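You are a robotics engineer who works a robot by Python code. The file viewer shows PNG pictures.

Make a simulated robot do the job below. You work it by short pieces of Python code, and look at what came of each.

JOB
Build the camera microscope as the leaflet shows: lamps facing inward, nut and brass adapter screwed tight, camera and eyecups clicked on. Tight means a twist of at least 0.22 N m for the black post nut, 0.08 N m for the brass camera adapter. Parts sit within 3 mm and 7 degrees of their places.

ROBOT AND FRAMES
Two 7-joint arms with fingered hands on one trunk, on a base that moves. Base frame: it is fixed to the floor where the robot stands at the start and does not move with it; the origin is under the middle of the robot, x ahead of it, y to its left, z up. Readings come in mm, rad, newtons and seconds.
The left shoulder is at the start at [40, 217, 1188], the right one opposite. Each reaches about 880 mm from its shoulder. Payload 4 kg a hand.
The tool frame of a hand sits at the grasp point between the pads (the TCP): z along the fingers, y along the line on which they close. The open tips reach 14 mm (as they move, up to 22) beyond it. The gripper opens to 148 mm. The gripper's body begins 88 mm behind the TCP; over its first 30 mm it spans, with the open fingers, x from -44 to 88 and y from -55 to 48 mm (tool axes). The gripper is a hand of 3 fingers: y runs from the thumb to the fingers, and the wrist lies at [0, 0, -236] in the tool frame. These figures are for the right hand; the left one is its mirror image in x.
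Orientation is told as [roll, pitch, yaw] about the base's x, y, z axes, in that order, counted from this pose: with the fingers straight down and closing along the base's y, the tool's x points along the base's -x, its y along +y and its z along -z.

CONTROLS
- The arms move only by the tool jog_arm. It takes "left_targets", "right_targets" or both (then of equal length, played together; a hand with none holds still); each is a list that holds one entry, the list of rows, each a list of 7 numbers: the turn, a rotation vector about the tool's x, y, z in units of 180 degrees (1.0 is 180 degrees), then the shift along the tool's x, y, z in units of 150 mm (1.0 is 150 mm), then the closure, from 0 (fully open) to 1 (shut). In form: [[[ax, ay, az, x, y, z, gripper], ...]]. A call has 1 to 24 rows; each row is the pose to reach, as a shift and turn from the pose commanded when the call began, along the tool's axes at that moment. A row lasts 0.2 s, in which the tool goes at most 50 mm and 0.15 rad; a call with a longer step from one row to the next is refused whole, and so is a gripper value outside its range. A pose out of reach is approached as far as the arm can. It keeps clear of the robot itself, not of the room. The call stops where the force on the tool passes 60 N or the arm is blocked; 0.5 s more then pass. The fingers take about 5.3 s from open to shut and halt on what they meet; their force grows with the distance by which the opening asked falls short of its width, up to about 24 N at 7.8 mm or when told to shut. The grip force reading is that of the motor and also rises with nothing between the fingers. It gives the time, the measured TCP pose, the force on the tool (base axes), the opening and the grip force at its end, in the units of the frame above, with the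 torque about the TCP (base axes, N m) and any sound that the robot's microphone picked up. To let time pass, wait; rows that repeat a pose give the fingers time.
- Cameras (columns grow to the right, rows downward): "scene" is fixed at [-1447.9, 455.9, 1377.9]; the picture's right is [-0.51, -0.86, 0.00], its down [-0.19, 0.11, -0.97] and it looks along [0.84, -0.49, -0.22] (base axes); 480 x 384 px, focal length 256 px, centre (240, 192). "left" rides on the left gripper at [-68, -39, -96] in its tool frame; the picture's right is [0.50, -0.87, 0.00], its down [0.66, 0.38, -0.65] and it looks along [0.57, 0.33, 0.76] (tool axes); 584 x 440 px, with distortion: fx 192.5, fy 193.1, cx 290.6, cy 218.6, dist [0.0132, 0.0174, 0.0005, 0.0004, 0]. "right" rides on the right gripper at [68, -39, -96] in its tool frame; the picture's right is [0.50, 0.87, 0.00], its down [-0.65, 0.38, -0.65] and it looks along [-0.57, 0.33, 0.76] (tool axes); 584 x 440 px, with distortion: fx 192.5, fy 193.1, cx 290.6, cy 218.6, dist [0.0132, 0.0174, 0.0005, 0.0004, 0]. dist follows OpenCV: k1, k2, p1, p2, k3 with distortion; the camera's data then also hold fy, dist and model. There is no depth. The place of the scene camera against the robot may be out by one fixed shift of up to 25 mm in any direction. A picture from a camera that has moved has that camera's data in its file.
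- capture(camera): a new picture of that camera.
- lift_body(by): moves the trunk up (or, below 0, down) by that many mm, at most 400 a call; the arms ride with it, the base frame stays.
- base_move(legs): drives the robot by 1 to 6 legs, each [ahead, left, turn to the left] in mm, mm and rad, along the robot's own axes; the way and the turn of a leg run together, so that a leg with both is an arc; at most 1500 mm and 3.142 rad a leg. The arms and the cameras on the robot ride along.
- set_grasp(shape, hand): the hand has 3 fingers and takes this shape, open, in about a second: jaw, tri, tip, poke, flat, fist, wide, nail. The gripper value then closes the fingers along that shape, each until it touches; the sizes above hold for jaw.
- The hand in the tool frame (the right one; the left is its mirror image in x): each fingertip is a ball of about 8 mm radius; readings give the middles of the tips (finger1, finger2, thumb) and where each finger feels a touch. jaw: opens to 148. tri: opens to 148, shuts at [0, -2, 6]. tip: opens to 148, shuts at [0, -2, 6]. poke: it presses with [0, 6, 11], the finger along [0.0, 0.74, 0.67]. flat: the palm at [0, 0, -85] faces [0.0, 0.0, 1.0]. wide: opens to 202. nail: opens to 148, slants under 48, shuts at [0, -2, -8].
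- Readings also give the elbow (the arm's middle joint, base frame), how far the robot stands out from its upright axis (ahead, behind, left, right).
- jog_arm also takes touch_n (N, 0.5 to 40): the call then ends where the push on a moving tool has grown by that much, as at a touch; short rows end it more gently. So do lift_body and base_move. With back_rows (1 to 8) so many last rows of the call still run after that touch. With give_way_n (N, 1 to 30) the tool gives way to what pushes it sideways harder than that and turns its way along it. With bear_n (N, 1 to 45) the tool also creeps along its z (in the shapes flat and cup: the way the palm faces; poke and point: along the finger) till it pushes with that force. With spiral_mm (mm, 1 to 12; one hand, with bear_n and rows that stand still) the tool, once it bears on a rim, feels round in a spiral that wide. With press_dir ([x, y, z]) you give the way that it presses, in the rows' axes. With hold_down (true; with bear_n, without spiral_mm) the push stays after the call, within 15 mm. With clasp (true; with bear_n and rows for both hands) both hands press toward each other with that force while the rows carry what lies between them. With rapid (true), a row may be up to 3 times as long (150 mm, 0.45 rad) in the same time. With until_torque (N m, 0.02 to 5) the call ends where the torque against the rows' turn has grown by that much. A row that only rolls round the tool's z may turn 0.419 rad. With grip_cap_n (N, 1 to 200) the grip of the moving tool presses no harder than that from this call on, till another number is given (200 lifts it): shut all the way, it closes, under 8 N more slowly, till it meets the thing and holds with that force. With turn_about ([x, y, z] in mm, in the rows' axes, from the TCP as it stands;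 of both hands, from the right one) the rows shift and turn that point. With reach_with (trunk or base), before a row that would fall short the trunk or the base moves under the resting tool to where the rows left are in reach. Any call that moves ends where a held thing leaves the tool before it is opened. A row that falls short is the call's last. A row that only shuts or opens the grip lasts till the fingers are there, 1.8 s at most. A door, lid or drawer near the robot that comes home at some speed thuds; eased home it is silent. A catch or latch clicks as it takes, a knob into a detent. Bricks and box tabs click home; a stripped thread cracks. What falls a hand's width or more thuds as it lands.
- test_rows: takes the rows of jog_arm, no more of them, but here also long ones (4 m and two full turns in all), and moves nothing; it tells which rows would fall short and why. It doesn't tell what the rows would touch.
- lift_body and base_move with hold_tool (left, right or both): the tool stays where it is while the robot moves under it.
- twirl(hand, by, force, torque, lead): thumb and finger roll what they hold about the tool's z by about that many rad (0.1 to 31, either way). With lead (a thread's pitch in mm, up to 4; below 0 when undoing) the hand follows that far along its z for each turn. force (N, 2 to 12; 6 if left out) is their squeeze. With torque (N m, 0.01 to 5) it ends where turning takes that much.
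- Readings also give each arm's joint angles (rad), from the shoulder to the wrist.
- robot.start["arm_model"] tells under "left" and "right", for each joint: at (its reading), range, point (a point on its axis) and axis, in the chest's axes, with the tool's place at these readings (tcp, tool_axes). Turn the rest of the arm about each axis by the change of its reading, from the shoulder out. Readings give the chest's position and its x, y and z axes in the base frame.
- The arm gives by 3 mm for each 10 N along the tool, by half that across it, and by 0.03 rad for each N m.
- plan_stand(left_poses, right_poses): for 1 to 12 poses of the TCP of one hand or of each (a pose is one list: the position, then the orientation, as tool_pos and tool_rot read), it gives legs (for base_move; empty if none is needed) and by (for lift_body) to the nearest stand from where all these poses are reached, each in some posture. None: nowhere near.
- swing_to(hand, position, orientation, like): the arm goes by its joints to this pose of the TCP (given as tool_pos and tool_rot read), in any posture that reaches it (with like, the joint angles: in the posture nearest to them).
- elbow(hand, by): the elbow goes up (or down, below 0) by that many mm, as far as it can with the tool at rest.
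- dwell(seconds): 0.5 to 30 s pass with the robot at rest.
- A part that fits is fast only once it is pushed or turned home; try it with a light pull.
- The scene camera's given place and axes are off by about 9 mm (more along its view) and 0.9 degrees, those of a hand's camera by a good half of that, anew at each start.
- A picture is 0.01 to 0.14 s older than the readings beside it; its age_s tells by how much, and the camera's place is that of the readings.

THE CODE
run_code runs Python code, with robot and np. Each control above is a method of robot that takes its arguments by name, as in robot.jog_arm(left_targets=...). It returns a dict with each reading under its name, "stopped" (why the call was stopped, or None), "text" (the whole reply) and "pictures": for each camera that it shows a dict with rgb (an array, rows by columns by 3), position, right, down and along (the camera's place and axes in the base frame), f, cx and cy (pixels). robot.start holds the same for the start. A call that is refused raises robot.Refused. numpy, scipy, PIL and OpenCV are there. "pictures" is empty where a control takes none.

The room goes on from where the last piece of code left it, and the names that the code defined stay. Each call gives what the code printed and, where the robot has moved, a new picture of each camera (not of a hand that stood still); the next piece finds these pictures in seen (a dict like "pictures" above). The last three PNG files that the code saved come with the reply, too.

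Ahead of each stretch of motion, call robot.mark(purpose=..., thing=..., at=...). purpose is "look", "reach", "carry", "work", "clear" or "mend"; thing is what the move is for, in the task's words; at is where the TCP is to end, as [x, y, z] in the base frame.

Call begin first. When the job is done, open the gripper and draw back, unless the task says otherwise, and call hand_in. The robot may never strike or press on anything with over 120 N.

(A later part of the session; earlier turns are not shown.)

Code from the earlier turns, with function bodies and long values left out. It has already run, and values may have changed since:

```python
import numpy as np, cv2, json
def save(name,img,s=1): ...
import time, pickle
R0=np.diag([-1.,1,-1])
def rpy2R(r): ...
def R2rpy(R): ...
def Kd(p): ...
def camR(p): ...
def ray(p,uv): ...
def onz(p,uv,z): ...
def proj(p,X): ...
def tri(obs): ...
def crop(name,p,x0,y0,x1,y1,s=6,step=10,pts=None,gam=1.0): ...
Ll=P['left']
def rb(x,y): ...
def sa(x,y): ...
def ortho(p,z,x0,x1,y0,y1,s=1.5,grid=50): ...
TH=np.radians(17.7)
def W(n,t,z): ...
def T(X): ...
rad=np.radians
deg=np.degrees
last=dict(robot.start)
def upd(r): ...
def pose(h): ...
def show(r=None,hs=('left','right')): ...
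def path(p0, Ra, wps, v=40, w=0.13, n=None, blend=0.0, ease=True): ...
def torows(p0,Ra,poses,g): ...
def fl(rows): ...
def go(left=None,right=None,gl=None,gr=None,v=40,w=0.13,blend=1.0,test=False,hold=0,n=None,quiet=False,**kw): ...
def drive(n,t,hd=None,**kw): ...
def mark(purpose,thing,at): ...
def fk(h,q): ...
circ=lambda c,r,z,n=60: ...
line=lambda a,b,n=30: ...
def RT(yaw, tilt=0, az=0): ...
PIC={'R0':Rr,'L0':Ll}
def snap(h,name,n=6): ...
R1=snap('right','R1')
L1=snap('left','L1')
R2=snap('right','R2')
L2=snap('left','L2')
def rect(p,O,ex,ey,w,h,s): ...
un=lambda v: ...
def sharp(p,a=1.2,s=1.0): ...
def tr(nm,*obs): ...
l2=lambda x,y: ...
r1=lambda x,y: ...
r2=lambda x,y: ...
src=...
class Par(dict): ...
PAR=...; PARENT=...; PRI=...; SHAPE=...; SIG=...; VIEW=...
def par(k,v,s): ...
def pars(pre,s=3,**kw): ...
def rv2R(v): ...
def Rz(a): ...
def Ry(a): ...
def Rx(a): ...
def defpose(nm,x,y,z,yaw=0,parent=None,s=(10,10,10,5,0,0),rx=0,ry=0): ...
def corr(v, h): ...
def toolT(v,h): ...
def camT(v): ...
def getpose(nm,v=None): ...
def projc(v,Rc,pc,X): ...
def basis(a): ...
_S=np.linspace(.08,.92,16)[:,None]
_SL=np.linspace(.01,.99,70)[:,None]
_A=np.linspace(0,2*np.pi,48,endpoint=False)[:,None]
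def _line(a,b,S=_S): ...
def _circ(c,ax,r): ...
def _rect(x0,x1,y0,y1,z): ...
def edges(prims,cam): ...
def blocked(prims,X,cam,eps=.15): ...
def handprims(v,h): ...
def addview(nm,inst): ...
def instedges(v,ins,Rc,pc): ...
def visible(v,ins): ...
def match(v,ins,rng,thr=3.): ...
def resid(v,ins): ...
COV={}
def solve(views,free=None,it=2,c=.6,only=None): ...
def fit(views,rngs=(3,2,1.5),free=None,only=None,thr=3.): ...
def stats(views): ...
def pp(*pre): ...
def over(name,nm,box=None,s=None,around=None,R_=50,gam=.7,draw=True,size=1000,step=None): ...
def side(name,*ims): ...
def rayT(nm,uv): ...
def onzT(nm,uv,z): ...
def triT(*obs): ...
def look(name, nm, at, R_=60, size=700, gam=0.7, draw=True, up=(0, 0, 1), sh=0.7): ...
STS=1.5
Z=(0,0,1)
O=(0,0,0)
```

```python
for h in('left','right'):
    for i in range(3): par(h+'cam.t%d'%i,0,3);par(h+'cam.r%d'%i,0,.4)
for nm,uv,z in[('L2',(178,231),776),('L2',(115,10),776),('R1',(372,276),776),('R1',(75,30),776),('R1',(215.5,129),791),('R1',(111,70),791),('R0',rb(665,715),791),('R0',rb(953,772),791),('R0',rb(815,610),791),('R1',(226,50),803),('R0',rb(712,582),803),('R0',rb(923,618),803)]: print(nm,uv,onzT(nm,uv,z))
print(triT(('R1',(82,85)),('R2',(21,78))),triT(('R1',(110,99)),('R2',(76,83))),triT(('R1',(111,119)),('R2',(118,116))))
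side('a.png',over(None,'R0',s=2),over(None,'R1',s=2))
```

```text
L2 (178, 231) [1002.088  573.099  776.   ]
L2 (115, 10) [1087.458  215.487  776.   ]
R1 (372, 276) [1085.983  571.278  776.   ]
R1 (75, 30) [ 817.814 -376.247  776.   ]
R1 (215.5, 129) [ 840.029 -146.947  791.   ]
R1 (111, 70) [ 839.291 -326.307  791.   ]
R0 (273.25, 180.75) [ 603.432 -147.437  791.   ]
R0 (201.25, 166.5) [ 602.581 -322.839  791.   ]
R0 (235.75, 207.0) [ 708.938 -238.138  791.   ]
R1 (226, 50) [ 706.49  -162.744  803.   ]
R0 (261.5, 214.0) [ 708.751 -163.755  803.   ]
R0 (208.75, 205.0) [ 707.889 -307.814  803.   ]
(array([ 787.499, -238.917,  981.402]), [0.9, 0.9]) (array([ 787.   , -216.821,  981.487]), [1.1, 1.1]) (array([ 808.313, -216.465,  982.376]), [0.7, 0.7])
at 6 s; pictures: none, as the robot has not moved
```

```python
class G:
    def __init__(s,p): s.p=p
    def __getattr__(s,k): return PAR[s.p+'.'+k]
sq=lambda a,x=0,y=0:(x-a,x+a,y-a,y+a)
pars('table',10,y0=-472,y1=468,d=540)
defpose('base',708,-235,791,0.);pars('base',3,x0=-105,x1=132,hw=88,rd=44,sy=72,sa=11,sh=12,hole=5,px=91,pa=11,ph=191,sr=4,st=200)
def f():
    g=G('base');return [('rect',g.x0,g.x1,-g.hw,g.hw,0),('circ',(0,0,.3),Z,g.rd),('box',*sq(g.sa,0,g.sy),0,g.sh),('box',*sq(g.sa,0,-g.sy),0,g.sh),('rect',*sq(g.hole,0,g.sy),g.sh),('rect',*sq(g.hole,0,-g.sy),g.sh),('box',*sq(g.pa,g.px),0,g.ph),('cylt',(g.px,0,0),Z,g.sr,g.ph,g.st)]
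SHAPE['base']=f
sb=(10,10,0,10,0,0);sr=(10,10,0,0,0,0)
defpose('nut0',783.7,217.7,0,0,'boardz',sr);pars('nut',3,r=16,h=17)
SHAPE['nut']=lambda:[('cyl',O,Z,PAR['nut.r'],0,PAR['nut.h'])]
defpose('epA0',871,158.7,0,0,'boardz',sr);defpose('epB0',863.3,221.2,0,0,'boardz',sr);pars('ep',3,r=14,z0=20,z1=55,r2=12.3,h=63,rl=9)
def f():
    g=G('ep');return [('cyl',O,Z,g.r,g.z0,g.z1),('cylt',O,Z,g.r2,g.z1,g.h),('circ',(0,0,g.h),Z,g.rl)]
SHAPE['ep']=f
defpose('cam0',953,269,0,-4,'boardz',sb);pars('cam',3,a=22,b=22,z0=22,h=54,rd=7)
def f():
    g=G('cam');return [('box',-g.a,g.a,-g.b,g.b,g.z0,g.h),('circ',(0,0,g.h),Z,g.rd)]
SHAPE['cam']=f
defpose('cupA0',728,412.8,0,0,'boardz',sr);defpose('cupB0',898,496,0,0,'boardz',sr);pars('cup',3,r=18,ri=13,h=15)
SHAPE['cup']=lambda:[('cyl',O,Z,PAR['cup.r'],0,PAR['cup.h']),('circ',(0,0,PAR['cup.h']),Z,PAR['cup.ri'])]
defpose('brass0',726.2,475.5,0,0,'boardz',sr);pars('brass',3,r=14,h=42,r2=9.5,h2=49)
def f():
    g=G('brass');return [('cyl',O,Z,g.r,0,g.h),('cylt',O,Z,g.r2,g.h,g.h2)]
SHAPE['brass']=f
c=np.array([onzT('L2',l2(*u)[1],885) for u in[(885,1032),(997,1046),(952,1124),(848,1112)]]);print(c,c.mean(0))
defpose('blue0',*c.mean(0)[:2],0,deg(np.arctan2(*(c[0]-c[1])[[1,0]])),'boardz',sb);pars('blue',3,a=18,h=102,hole=12)
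def f():
    g=G('blue');return [('box',*sq(g.a),0,g.h),('rect',*sq(g.hole),g.h)]
SHAPE['blue']=f
c=np.array([onzT('L2',l2(*u)[1],868) for u in[(555,948),(681,973),(642,1074),(520,1047)]]);print(c,c.mean(0))
print('ring',triT(('L2',l2(535,1175)[1]),('L1',(214,61))))
defpose('arm0',*c.mean(0)[:2],0,-84,'boardz',sb);pars('arm',3,a=21,b=21,h=86,hole=12,rx=-91,ro=38,ri=29,rz=(30,10),rz0=(8,10))
def f():
    g=G('arm');return [('box',-g.a,g.a,-g.b,g.b,0,g.h),('rect',*sq(g.hole),g.h),('cyl',(g.rx,0,0),Z,g.ro,g.rz0,g.rz),('circ',(g.rx,0,g.rz),Z,g.ri)]
SHAPE['arm']=f
ALL=[('table','table'),('board','board'),('leaf','leaf'),('base','base'),('nut','nut0'),('ep','epA0'),('ep','epB0'),('cam','cam0'),('cup','cupA0'),('cup','cupB0'),('brass','brass0'),('blue','blue0'),('arm','arm0')]
for v in VIEW.values(): v['inst']=list(ALL)
over('a.png','L2',(170,0,440,280),4);over('b.png','L1',(150,0,430,220),4);side('c.png',over(None,'R1',(280,130,430,290),5),over(None,'R1',(70,0,250,140),5))
```

```text
[[741.968 276.632 885.   ]
 [707.82  266.821 885.   ]
 [699.689 298.654 885.   ]
 [733.564 308.441 885.   ]] [720.76  287.637 885.   ]
[[840.222 301.185 868.   ]
 [801.453 293.225 868.   ]
 [794.436 334.472 868.   ]
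 [835.87  340.883 868.   ]] [817.995 317.441 868.   ]
ring (array([783.145, 446.866, 808.294]), [7.2, 7.2])
at 6 s; pictures: a.png, b.png, c.png
```

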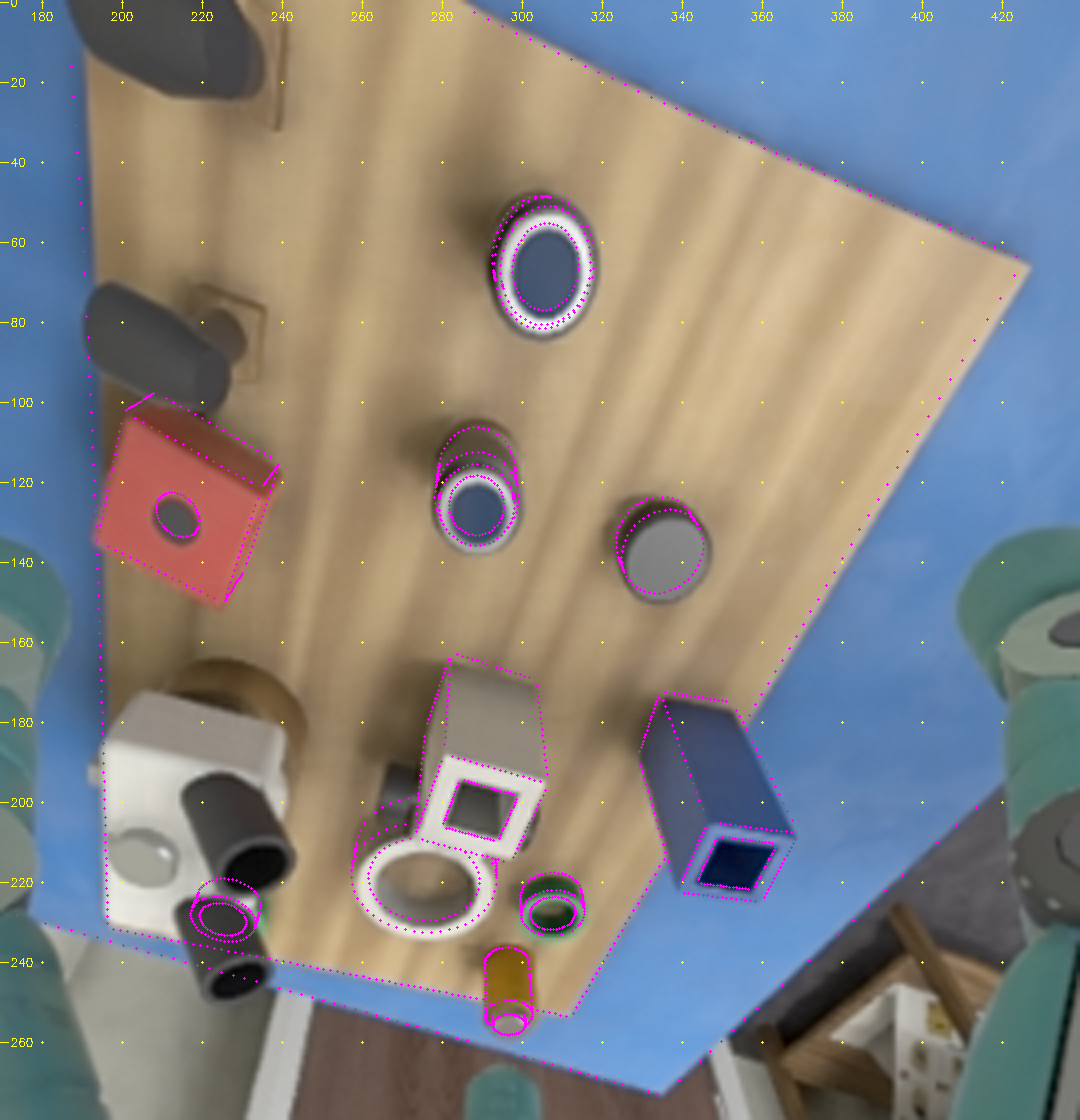

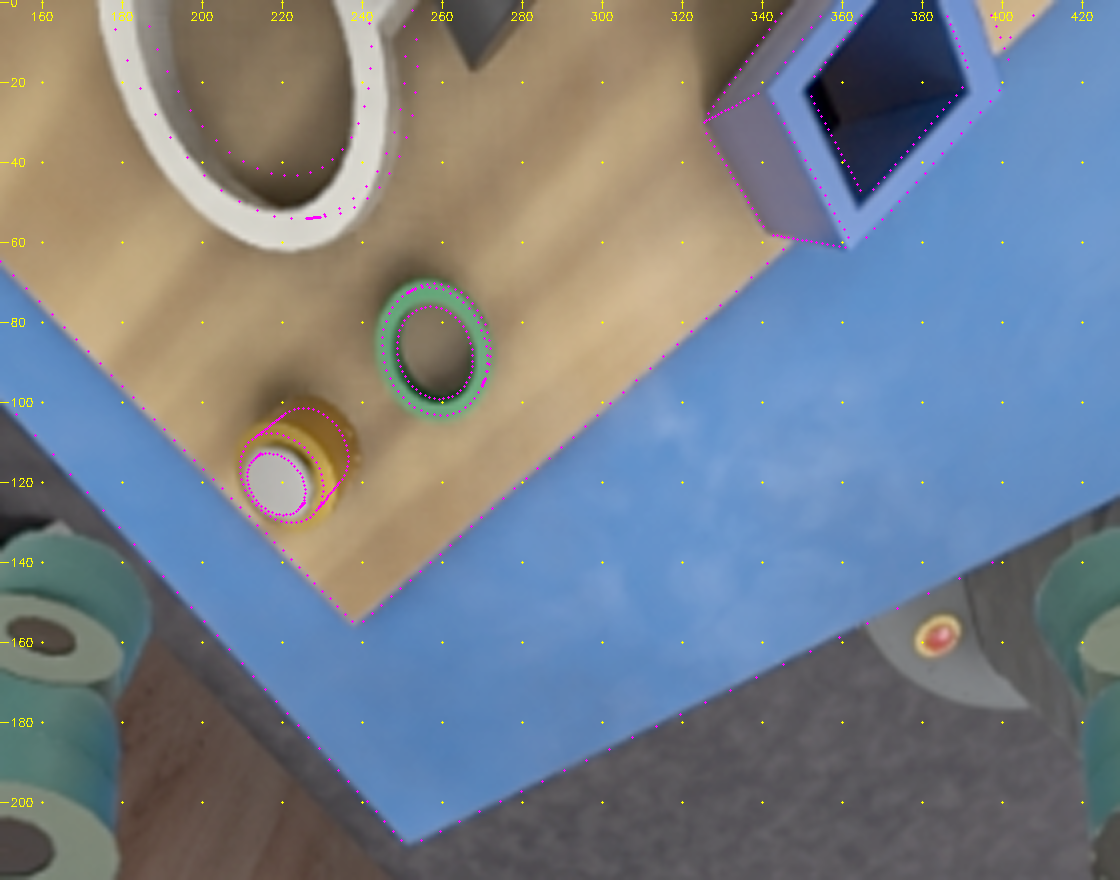

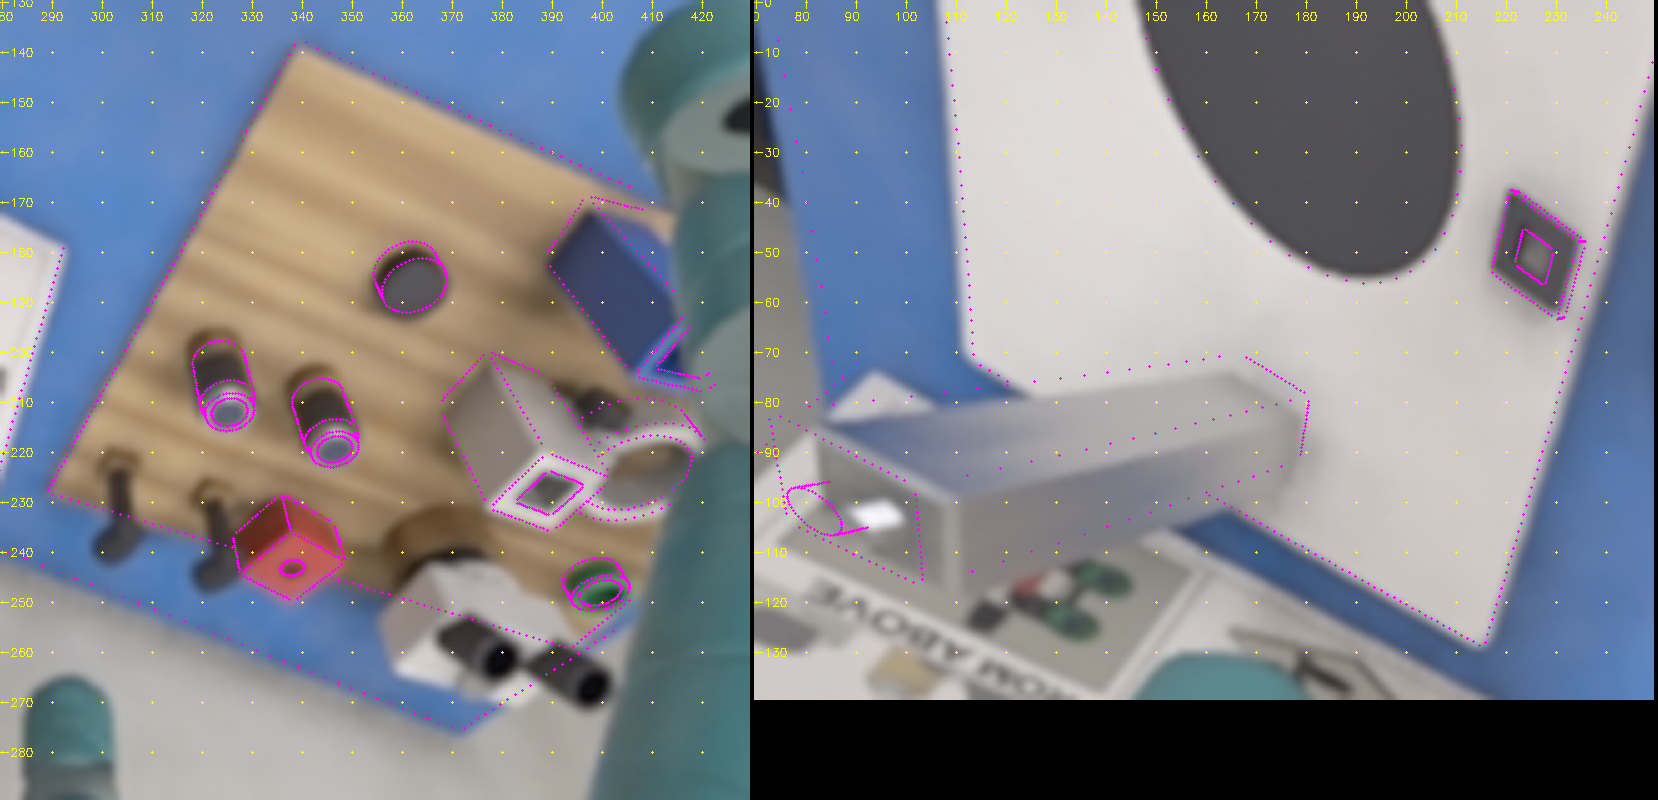

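```python
def pt(nm,ps,f,uv,w=5): VIEW[nm]['pts'].append(('pt',ps,f,np.array(uv,float),w))
B=G('base')
for (sx,sy),a,b in[((-1,-1),(82,85),(21,78)),((-1,1),(110,99),(76,83)),((1,1),(111,119),(118,116))]:
    f=lambda sx=sx,sy=sy:(B.px+sx*B.pa,sy*B.pa,B.ph)
    pt('R1','base',f,a);pt('R2','base',f,b)
pt('R1','base',lambda:(B.px-B.pa,B.pa,0),(179,83));pt('R1','base',lambda:(B.px-B.pa,-B.pa,0),(165,73.5))
pt('R1','base',lambda:(B.x1,B.hw,0),(216,130));pt('R1','base',lambda:(B.x1,-B.hw,0),(111,71))
pt('R0','base',lambda:(B.x0,B.hw,0),rb(664,715));pt('R0','base',lambda:(B.x0,-B.hw,0),rb(954,770));pt('R0','base',lambda:(B.x1,B.hw,0),rb(706,466));pt('R0','base',lambda:(B.x1,-B.hw,0),rb(936,497))
pt('R1','base',lambda:(0,B.sy,B.sh),(225.8,49.8))
Bd=G('board')
for nm,uv in[('L2',(427.5,66)),('R1',(339,138.3)),('R0',rb(385,529))]: pt(nm,'board',O,uv)
for nm,uv in[('L2',(312.5,253.5)),('L1',(238,155.8))]: pt(nm,'board',lambda:(0,Bd.w,0),uv)
pt('R1','board',lambda:(Bd.d,0,0),(289.2,228.5))
Tb=G('table')
for nm,uv in[('L2',(335,273)),('L1',(251.5,210.5)),('L0',(197,210)),('R0',(528.5,206.5)),('R1',(538.5,171.5))]: pt(nm,'table',lambda:(0,Tb.y1,0),uv,3)
VS=list(VIEW)
solve(VS,it=4)
pars('arm',3,ro=39,ri=30,rz=(40,10),rz0=(18,10));pars('nut',3,r=17,h=18);pars('ep',3,r=15,r2=13.5);pars('cup',3,r=19.5,ri=14);pars('brass',3,r=15,r2=10)
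defpose('head0',927,374,0,7.4,'boardz',sb);pars('head',6,x0=-33,x1=25,hw=43,z0=66,z1=101,tx=-39,ty=29,tz=131,ta=30,tr=14.5,ti=11.5,px=8,pr=12,pz=108)
def tubeax(): a=rad(PAR['head.ta']);return np.array([-np.sin(a),0,np.cos(a)])
def f():
    g=G('head');ax=tubeax()
    return [('box',g.x0,g.x1,-g.hw,g.hw,g.z0,g.z1),('cyl',(g.px,0,0),Z,g.pr,g.z1,g.pz)]+[q for s in(1,-1) for q in[('cylt',(g.tx,s*g.ty,g.tz),ax,g.tr,-36,0),('circ',(g.tx,s*g.ty,g.tz),ax,g.ti)]]
SHAPE['head']=f
print('lampB back',triT(('L2',(222.5,95)),('R2',(525.5,103))),'lampA back',triT(('L2',(228,12)),('R2',(469,110))))
print('holder c B',triT(('L2',(235.5,76)),('R2',(510,69))),triT(('L2',(234,95.5)),('R2',(530.5,64))),'A',triT(('L2',(238,32.5)),('R2',(473.5,73.5))))
pp('leftcam.','rightcam.','st','base:','base.','board:','table:')
for v in VIEW.values(): v['inst'].append(('head','head0'))
side('a.png',look(None,'L2',(925,375,860),90),look(None,'R1',(925,375,860),90))
side('b.png',look(None,'R2',(955,200,830),70),look(None,'R0',(955,200,830),70))
```

```text
lampB back (array([949.921, 221.907, 859.676]), [0.2, 0.2]) lampA back (array([956.942, 155.416, 860.183]), [0.5, 0.5])
holder c B (array([949.497, 207.763, 805.955]), [0.3, 0.3]) (array([946.823, 230.529, 803.675]), [0.5, 0.5]) A (array([956.821, 167.181, 801.534]), [0.4, 0.4])
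leftcam. t0=-0.24(2.24) r0=-0.32(0.18) t1=4.48(2.27) r1=-0.35(0.26) t2=-8.27(1.58) r2=0.01(0.20)
rightcam. t0=-2.57(1.43) r0=0.43(0.09) t1=3.04(1.09) r1=0.33(0.13) t2=-6.95(0.85) r2=0.58(0.16)
st R0.x=1.61(1.08) R0.y=0.44(1.13) R0.a=0.00(0.08)
base: x=699.59(0.84) y=-234.55(1.62) z=801.01(2.01) yaw=-0.38(0.17)
base. x0=-102.77(0.86) x1=132.40(0.79) hw=88.66(0.41) rd=44.00(0.00) sy=71.28(0.73) sa=11.00(0.00) sh=10.92(2.89) hole=5.00(0.00) px=98.07(0.66) pa=11.33(0.10) ph=177.71(0.97) sr=4.00(0.00) st=200.00(0.00)
board: x=718.61(1.20) y=94.77(1.15) z=790.25(2.15) yaw=7.50(0.18)
table: x=546.13(8.57) z=782.80(2.54) yaw=-0.06(1.06)
at 6 s; pictures: a.png, b.png
```

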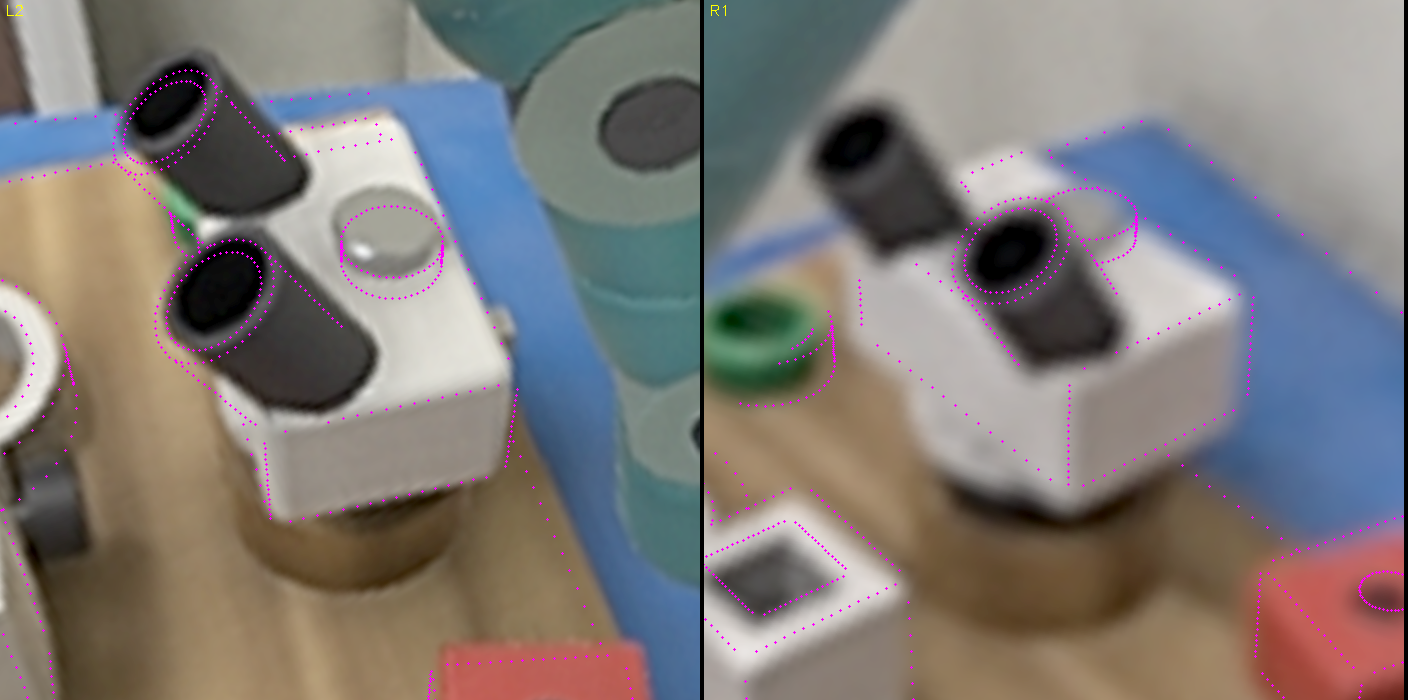

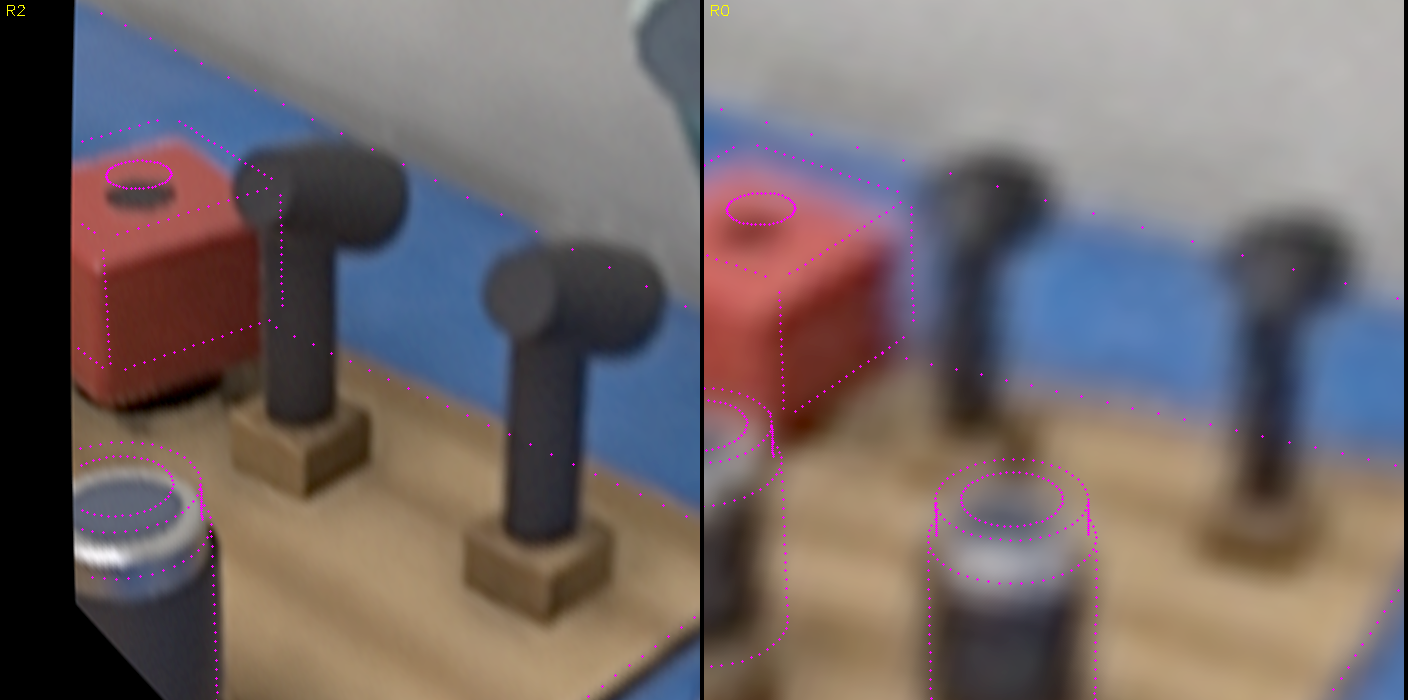

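```python
for k in PAR:
    if k[:4] in('left','righ') or k[1]=='[' or k.startswith('st'): PAR[k]=0.
def tipsover(nm):
    v=VIEW[nm];h=v['hand'];Rc,pc=camT(v);R,t=toolT(v,h);ims=[]
    for tp in v['last'][h+'_fingertips']:
        c=R@tp+t;X,_,_=edges([('sph',c,8)],pc);uv=projc(v,Rc,pc,X);m=uv.mean(0).astype(int);x0,y0=m[0]-40,m[1]-35
        im=crop(None,v,x0,y0,x0+80,y0+80,6,10,gam=.6)
        for a,b in uv: cv2.circle(im,(int((a-x0+.5)*6),int((b-y0+.5)*6)),1,(255,0,255),-1)
        ims.append(im)
    return np.hstack(ims)
save('a.png',np.vstack([tipsover('L2'),tipsover('R1')]))
```

```text
at 6 s; pictures: a.png
```

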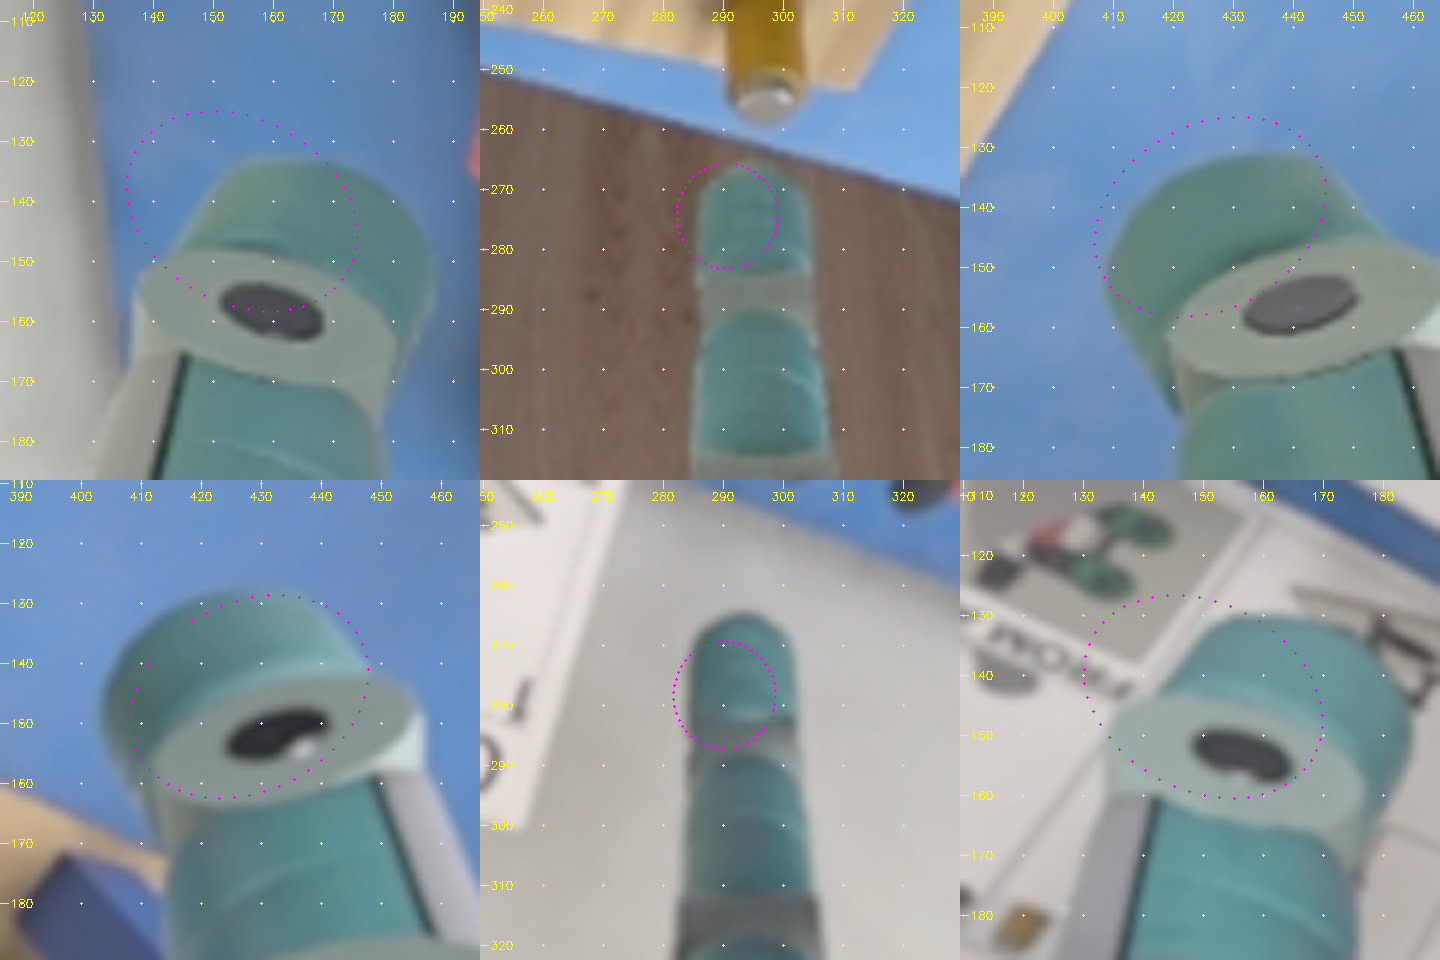

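```python
pars('fj',10,r1=78,w1=(9,1),z1=20,r2=68,w2=(10,1),z2=50,w2t=(11,2))
FJ=G('fj')
def blob(v,uv,rx=12,ry=7):
    g=v['f32'].mean(2);x,y=int(round(uv[0])),int(round(uv[1]));X,Y=np.meshgrid(np.arange(x-rx,x+rx+1),np.arange(y-ry,y+ry+1))
    s=v['f32'][Y,X][...,1];m=((X-uv[0])/rx)**2+((Y-uv[1])/ry)**2<1
    lo=np.percentile(s[m],20);hi=np.percentile(s[m],80);w=np.clip((hi-s)/(hi-lo)*1.6-.3,0,1)*m
    return np.array([(w*X).sum(),(w*Y).sum()])/w.sum()
def fjp(ang,side,j):
    def f():
        r,w,z={1:(FJ.r1,FJ.w1,FJ.z1),2:(FJ.r2,FJ.w2,FJ.z2),3:(FJ.r2,FJ.w2t,FJ.z2)}[j]
        return Rz(rad(ang))@[r,side*w,z]
    return f
# hand frame (z up): left camera at azimuth -30, right camera at -150; thumb at -90
for nm,h,lst in[('L2','left',[(30,-1,1,(159.8,158.3)),(30,-1,2,(150.3,211.4)),(-90,1,1,(441.3,156.3)),(-90,1,3,(454.6,209.3))]),('R1','right',[(150,1,1,(432.5,152.2)),(150,1,2,(448.5,202.5)),(-90,-1,1,(156.3,153.6)),(-90,-1,3,(148.5,203.2))])]:
    for a,s,j,uv in lst:
        print(nm,uv,blob(VIEW[nm],uv,*{1:(12,7),2:(18,11),3:(24,14)}[j]));pt(nm,h,fjp(a,s,j),uv,2)
for nm,h,uv in[('L2','left',(295.4,274.6)),('R1','right',(293.3,273.4))]:
    pt(nm,h,Rz(rad(150 if h=='left' else 30))@[82.3,0,-6],uv,1.)
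pars('lamp',3,r=7.5,z0=12,z1=60,bx=-8,bz=72,ta=(35,8),hr=9,hl=30,ha=11,hz=12)
def f():
    g=G('lamp');ax=(np.cos(rad(g.ta)),0,-np.sin(rad(g.ta)))
    return [('cyls',O,Z,g.r,g.z0,g.z1),('circ',(0,0,g.z0),Z,g.r),('cyl',(g.bx,0,g.bz),ax,g.hr,0,g.hl)]
SHAPE['lamp']=f;SHAPE['lholder']=lambda:[('box',*sq(PAR['lamp.ha']),0,PAR['lamp.hz'])]
for k in PAR:
    if k[:4] in('base','boar','tabl'): PAR[k]=PRI[k]
for h in('left','right'):
    for i in range(3): SIG[h+'cam.t%d'%i]=3
for k in('px','ph','x0','x1'): SIG['base.'+k]=15
solve(VS,it=4);par('base.st',PAR['base.ph']+9,5)
pp('leftcam.','rightcam.','st','base:','base.','board:','table:','fj.')
t0=time.time()
fit(VS,(5,4,3),only=('table','board','leaf','base','left','right'))
pp('leftcam.','rightcam.','st','base:','base.','board:','table:','fj.');stats(VS);print(time.time()-t0)
side('a.png',over(None,'R0',(170,120,540,360),s=3),over(None,'R2',(0,0,300,250),s=3));over('b.png','R1',s=2)
```

```text
L2 (159.8, 158.3) [160.053 158.481]
L2 (150.3, 211.4) [150.358 211.649]
L2 (441.3, 156.3) [441.258 156.479]
L2 (454.6, 209.3) [454.393 209.902]
R1 (432.5, 152.2) [432.378 151.747]
R1 (448.5, 202.5) [447.021 201.607]
R1 (156.3, 153.6) [156.675 153.32 ]
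R1 (148.5, 203.2) [148.889 202.572]
leftcam. t0=-3.47(0.37) r0=-0.65(0.13) t1=-2.76(0.58) r1=-0.38(0.17) t2=-4.09(0.59) r2=0.03(0.09)
rightcam. t0=-3.50(0.21) r0=0.42(0.08) t1=3.09(0.53) r1=0.17(0.09) t2=-6.90(0.59) r2=0.48(0.08)
st R0.x=0.49(0.96) R0.y=0.55(1.01) R0.a=0.03(0.08)
base: x=700.51(0.70) y=-237.34(0.96) z=800.51(1.48) yaw=-0.41(0.12)
base. x0=-103.56(0.85) x1=132.87(0.80) hw=89.00(0.38) rd=44.00(0.00) sy=72.03(0.74) sa=11.00(0.00) sh=11.87(2.93) hole=5.00(0.00) px=98.71(0.67) pa=11.48(0.09) ph=177.20(0.80) sr=4.00(0.00) st=186.20(0.00)
board: x=721.71(0.54) y=95.24(0.62) z=783.17(1.13) yaw=7.56(0.10)
table: x=546.57(8.57) z=776.15(1.84) yaw=-0.19(1.04)
fj. r1=77.17(0.72) w1=8.94(0.94) z1=16.26(1.49) r2=65.21(0.52) w2=10.37(0.86) z2=48.28(1.02) w2t=11.17(0.88)
leftcam. t0=-4.15(0.20) r0=-0.38(0.06) t1=-2.12(0.43) r1=-0.05(0.08) t2=-4.56(0.41) r2=0.23(0.06)
rightcam. t0=-3.04(0.16) r0=0.54(0.05) t1=3.59(0.41) r1=-0.04(0.06) t2=-7.47(0.41) r2=0.36(0.05)
st R0.x=0.21(0.51) R0.y=0.24(0.73) R0.a=0.01(0.05)
base: x=701.28(0.43) y=-239.72(0.47) z=798.53(0.75) yaw=-0.60(0.07)
base. x0=-105.26(0.33) x1=133.42(0.29) hw=89.67(0.16) rd=43.96(0.13) sy=71.28(0.27) sa=11.28(0.20) sh=8.97(0.94) hole=3.87(0.28) px=99.00(0.25) pa=11.82(0.04) ph=178.11(0.34) sr=3.79(0.07) st=187.55(0.38)
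board: x=721.33(0.27) y=93.42(0.29) z=784.49(0.63) yaw=7.42(0.06)
table: x=547.87(0.34) z=775.98(0.72) yaw=-0.01(0.06)
fj. r1=77.13(0.62) w1=9.36(0.92) z1=17.26(1.42) r2=65.41(0.43) w2=10.26(0.84) z2=48.59(0.93) w2t=10.72(0.86)
R1 [-0.02  0.27 -0.   -0.01 -0.01 -0.1 ] table 0.19, board 0.14, leaf 0.07, base 0.33
L1 [-0.27  0.05  0.4  -0.02  0.11 -0.02] table 0.07, board 0.07
R0 [ 0.17  0.13  0.63 -0.01 -0.11  0.02] table 0.30, board 0.16, leaf 0.15, base 0.31
L0 [-0.16 -0.12 -0.27 -0.05  0.09 -0.09] table 0.15, board 0.13
R2 [ 0.22 -0.   -0.88  0.    0.12 -0.  ] table 0.62, board 0.14, leaf 0.06, base 0.57
L2 [ 0.07 -0.32  0.11 -0.07 -0.12  0.05] table 0.15, board 0.31
2.0764317512512207
at 6 s; pictures: b.png
```

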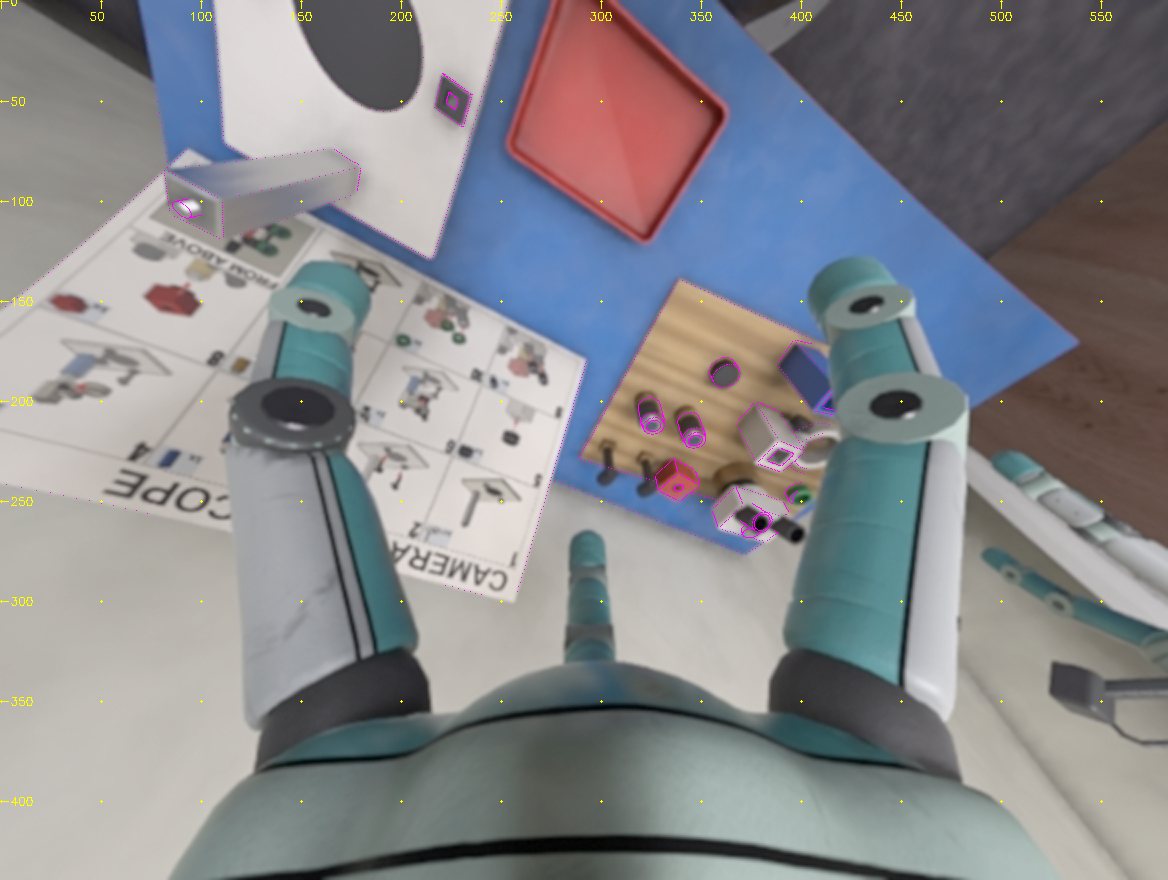

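```python
bB=triT(('L2',(222.5,95)),('R2',(525.5,103)))[0];bA=triT(('L2',(228,12)),('R2',(469,110)))[0]
h1=triT(('L2',(235.5,76)),('R2',(510,69)))[0];print(bA,bB,h1)
pars('lamp',3,bx=-9,bz=bB[2]-PAR['board:z'])
defpose('lampB0',bB[0]+9,bB[1]+1,0,7.4,'boardz',sb);defpose('lampA0',bA[0]+9,bA[1]+1,0,7.4,'boardz',sb)
for v in VIEW.values(): v['inst']+=[('lamp','lampA0'),('lamp','lampB0'),('lholder','lampA0'),('lholder','lampB0')]
parts=[i[1] for i in VIEW['L2']['inst'][4:]]
pf_=lambda k:k.split('.')[0] in('nut','ep','cam','cup','brass','blue','arm','head','lamp') or k.split(':')[0] in parts
for nm in('R0','L2'): VIEW[nm]['skip']=['cupB0']
fit(VS,(5,4,3,2),free=pf_,only=parts)
fit(VS,(2,1.5,1.5))
pp('leftcam.','rightcam.','st','base:','base.','board:','table:',*[p+':' for p in parts],*[p+'.' for p in('nut','ep','cam','cup','brass','blue','arm','head','lamp')]);stats(VS)
over('a.png','L2',(170,0,440,280),4);side('b.png',look(None,'R2',(955,200,830),70),look(None,'R1',(900,270,830),170));over('c.png','L1',(150,0,430,180),4)
```

```text
[959.272 154.082 856.774] [951.931 219.67  856.632] [951.603 205.827 802.396]
leftcam. t0=-4.24(0.17) r0=-0.39(0.06) t1=-2.20(0.42) r1=-0.01(0.07) t2=-4.66(0.40) r2=0.24(0.06)
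rightcam. t0=-3.05(0.15) r0=0.53(0.05) t1=3.48(0.40) r1=-0.04(0.06) t2=-7.55(0.39) r2=0.33(0.05)
st R0.x=0.04(0.46) R0.y=-0.32(0.66) R0.a=0.01(0.05)
base: x=701.25(0.42) y=-240.03(0.42) z=798.45(0.69) yaw=-0.57(0.07)
base. x0=-104.73(0.36) x1=133.63(0.27) hw=89.70(0.15) rd=44.05(0.12) sy=71.69(0.25) sa=11.15(0.21) sh=10.92(0.76) hole=3.66(0.34) px=99.24(0.24) pa=11.79(0.04) ph=177.94(0.33) sr=3.84(0.07) st=187.40(0.37)
board: x=721.33(0.26) y=93.04(0.26) z=784.69(0.58) yaw=7.45(0.06)
table: x=547.71(0.30) z=776.07(0.65) yaw=-0.00(0.06)
nut0: x=784.74(0.32) y=218.65(0.36)
epA0: x=874.53(0.29) y=158.65(0.32)
epB0: x=864.25(0.39) y=221.96(0.43)
cam0: x=960.25(0.36) y=273.39(0.43) yaw=-7.26(0.38)
cupA0: x=731.16(0.38) y=415.08(0.40)
cupB0: x=899.39(1.70) y=497.04(1.35)
brass0: x=729.69(0.41) y=474.94(0.45)
blue0: x=723.15(0.27) y=289.49(0.28) yaw=13.30(0.22)
arm0: x=821.11(0.30) y=320.18(0.44) yaw=-81.20(0.19)
head0: x=929.81(2.87) y=377.58(0.86) yaw=7.12(0.23)
lampA0: x=970.82(0.34) y=156.01(0.37) yaw=9.17(0.48)
lampB0: x=962.38(0.35) y=220.54(0.40) yaw=7.69(0.60)
lampA0: x=970.82(0.34) y=156.01(0.37) yaw=9.17(0.48)
lampB0: x=962.38(0.35) y=220.54(0.40) yaw=7.69(0.60)
nut. r=17.91(0.17) h=16.96(0.56)
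ep. r=13.31(0.10) z0=21.83(0.70) z1=50.58(0.23) r2=10.17(0.26) h=58.99(0.34) rl=9.89(0.27)
cam. a=23.19(0.15) b=23.55(0.13) z0=11.20(0.30) h=45.86(0.23) rd=7.75(0.14)
cup. r=17.72(0.12) ri=14.33(0.10) h=14.15(0.31)
brass. r=16.63(0.09) h=45.16(0.35) r2=11.28(0.12) h2=53.26(0.26)
blue. a=17.70(0.04) h=100.36(0.29) hole=12.59(0.05)
arm. a=21.42(0.23) b=21.18(0.15) h=80.05(0.38) hole=12.35(0.18) rx=-91.84(0.37) ro=33.37(0.20) ri=31.53(0.20) rz=34.15(0.34) rz0=10.40(0.79)
head. x0=-32.60(2.89) x1=24.14(2.88) hw=46.98(0.30) z0=62.02(0.84) z1=99.08(0.70) tx=-36.62(2.89) ty=30.57(0.37) tz=129.19(0.79) ta=30.04(0.66) tr=14.54(0.13) ti=11.27(0.28) px=7.25(2.89) pr=11.73(0.23) pz=108.31(0.74)
lamp. r=7.58(0.08) z0=14.89(0.28) z1=60.00(3.00) bx=-7.79(0.25) bz=68.57(0.38) ta=21.66(0.87) hr=11.26(0.10) hl=31.16(0.36) ha=10.66(0.09) hz=13.61(0.26)
R1 [-0.03  0.18 -0.03 -0.02  0.   -0.09] table 0.19, board 0.11, leaf 0.07, base 0.27, nut0 0.38, epA0 0.58, epB0 0.77, cam0 0.32, cupB0 0.11, blue0 0.26, arm0 0.30, head0 0.44, lampA0 0.46, lampB0 0.45, lampA0 0.50, lampB0 0.35
L1 [-0.42  0.16  0.2  -0.04  0.13 -0.01] table 0.07, board 0.07, cupA0 0.64, brass0 0.26, blue0 0.11, arm0 0.74
R0 [ 0.18  0.15  0.49  0.   -0.11  0.02] table 0.20, board 0.12, leaf 0.17, base 0.33, nut0 0.38, epA0 0.40, epB0 0.60, cam0 0.41, blue0 0.35, arm0 0.23, lampA0 0.44, lampB0 0.56, lampA0 0.62, lampB0 0.72
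L0 [-0.18 -0.16 -0.03 -0.02  0.06 -0.09] table 0.15, board 0.10, cupA0 0.66, brass0 0.22, blue0 0.11, arm0 0.67
R2 [ 0.21  0.1  -0.84 -0.02  0.09 -0.01] table 0.36, board 0.14, leaf 0.06, base 0.63, epA0 0.27, cam0 0.33, lampA0 0.20, lampB0 0.29, lampA0 0.32, lampB0 0.46
L2 [ 0.22 -0.43  0.2  -0.08 -0.11  0.05] table 0.13, board 0.14, nut0 0.43, epA0 0.20, epB0 0.68, cam0 0.16, cupA0 0.23, brass0 0.23, blue0 0.12, arm0 0.23, head0 0.26, lampA0 0.29, lampB0 0.28, lampA0 0.19, lampB0 0.39
at 6 s; pictures: a.png, b.png, c.png
```

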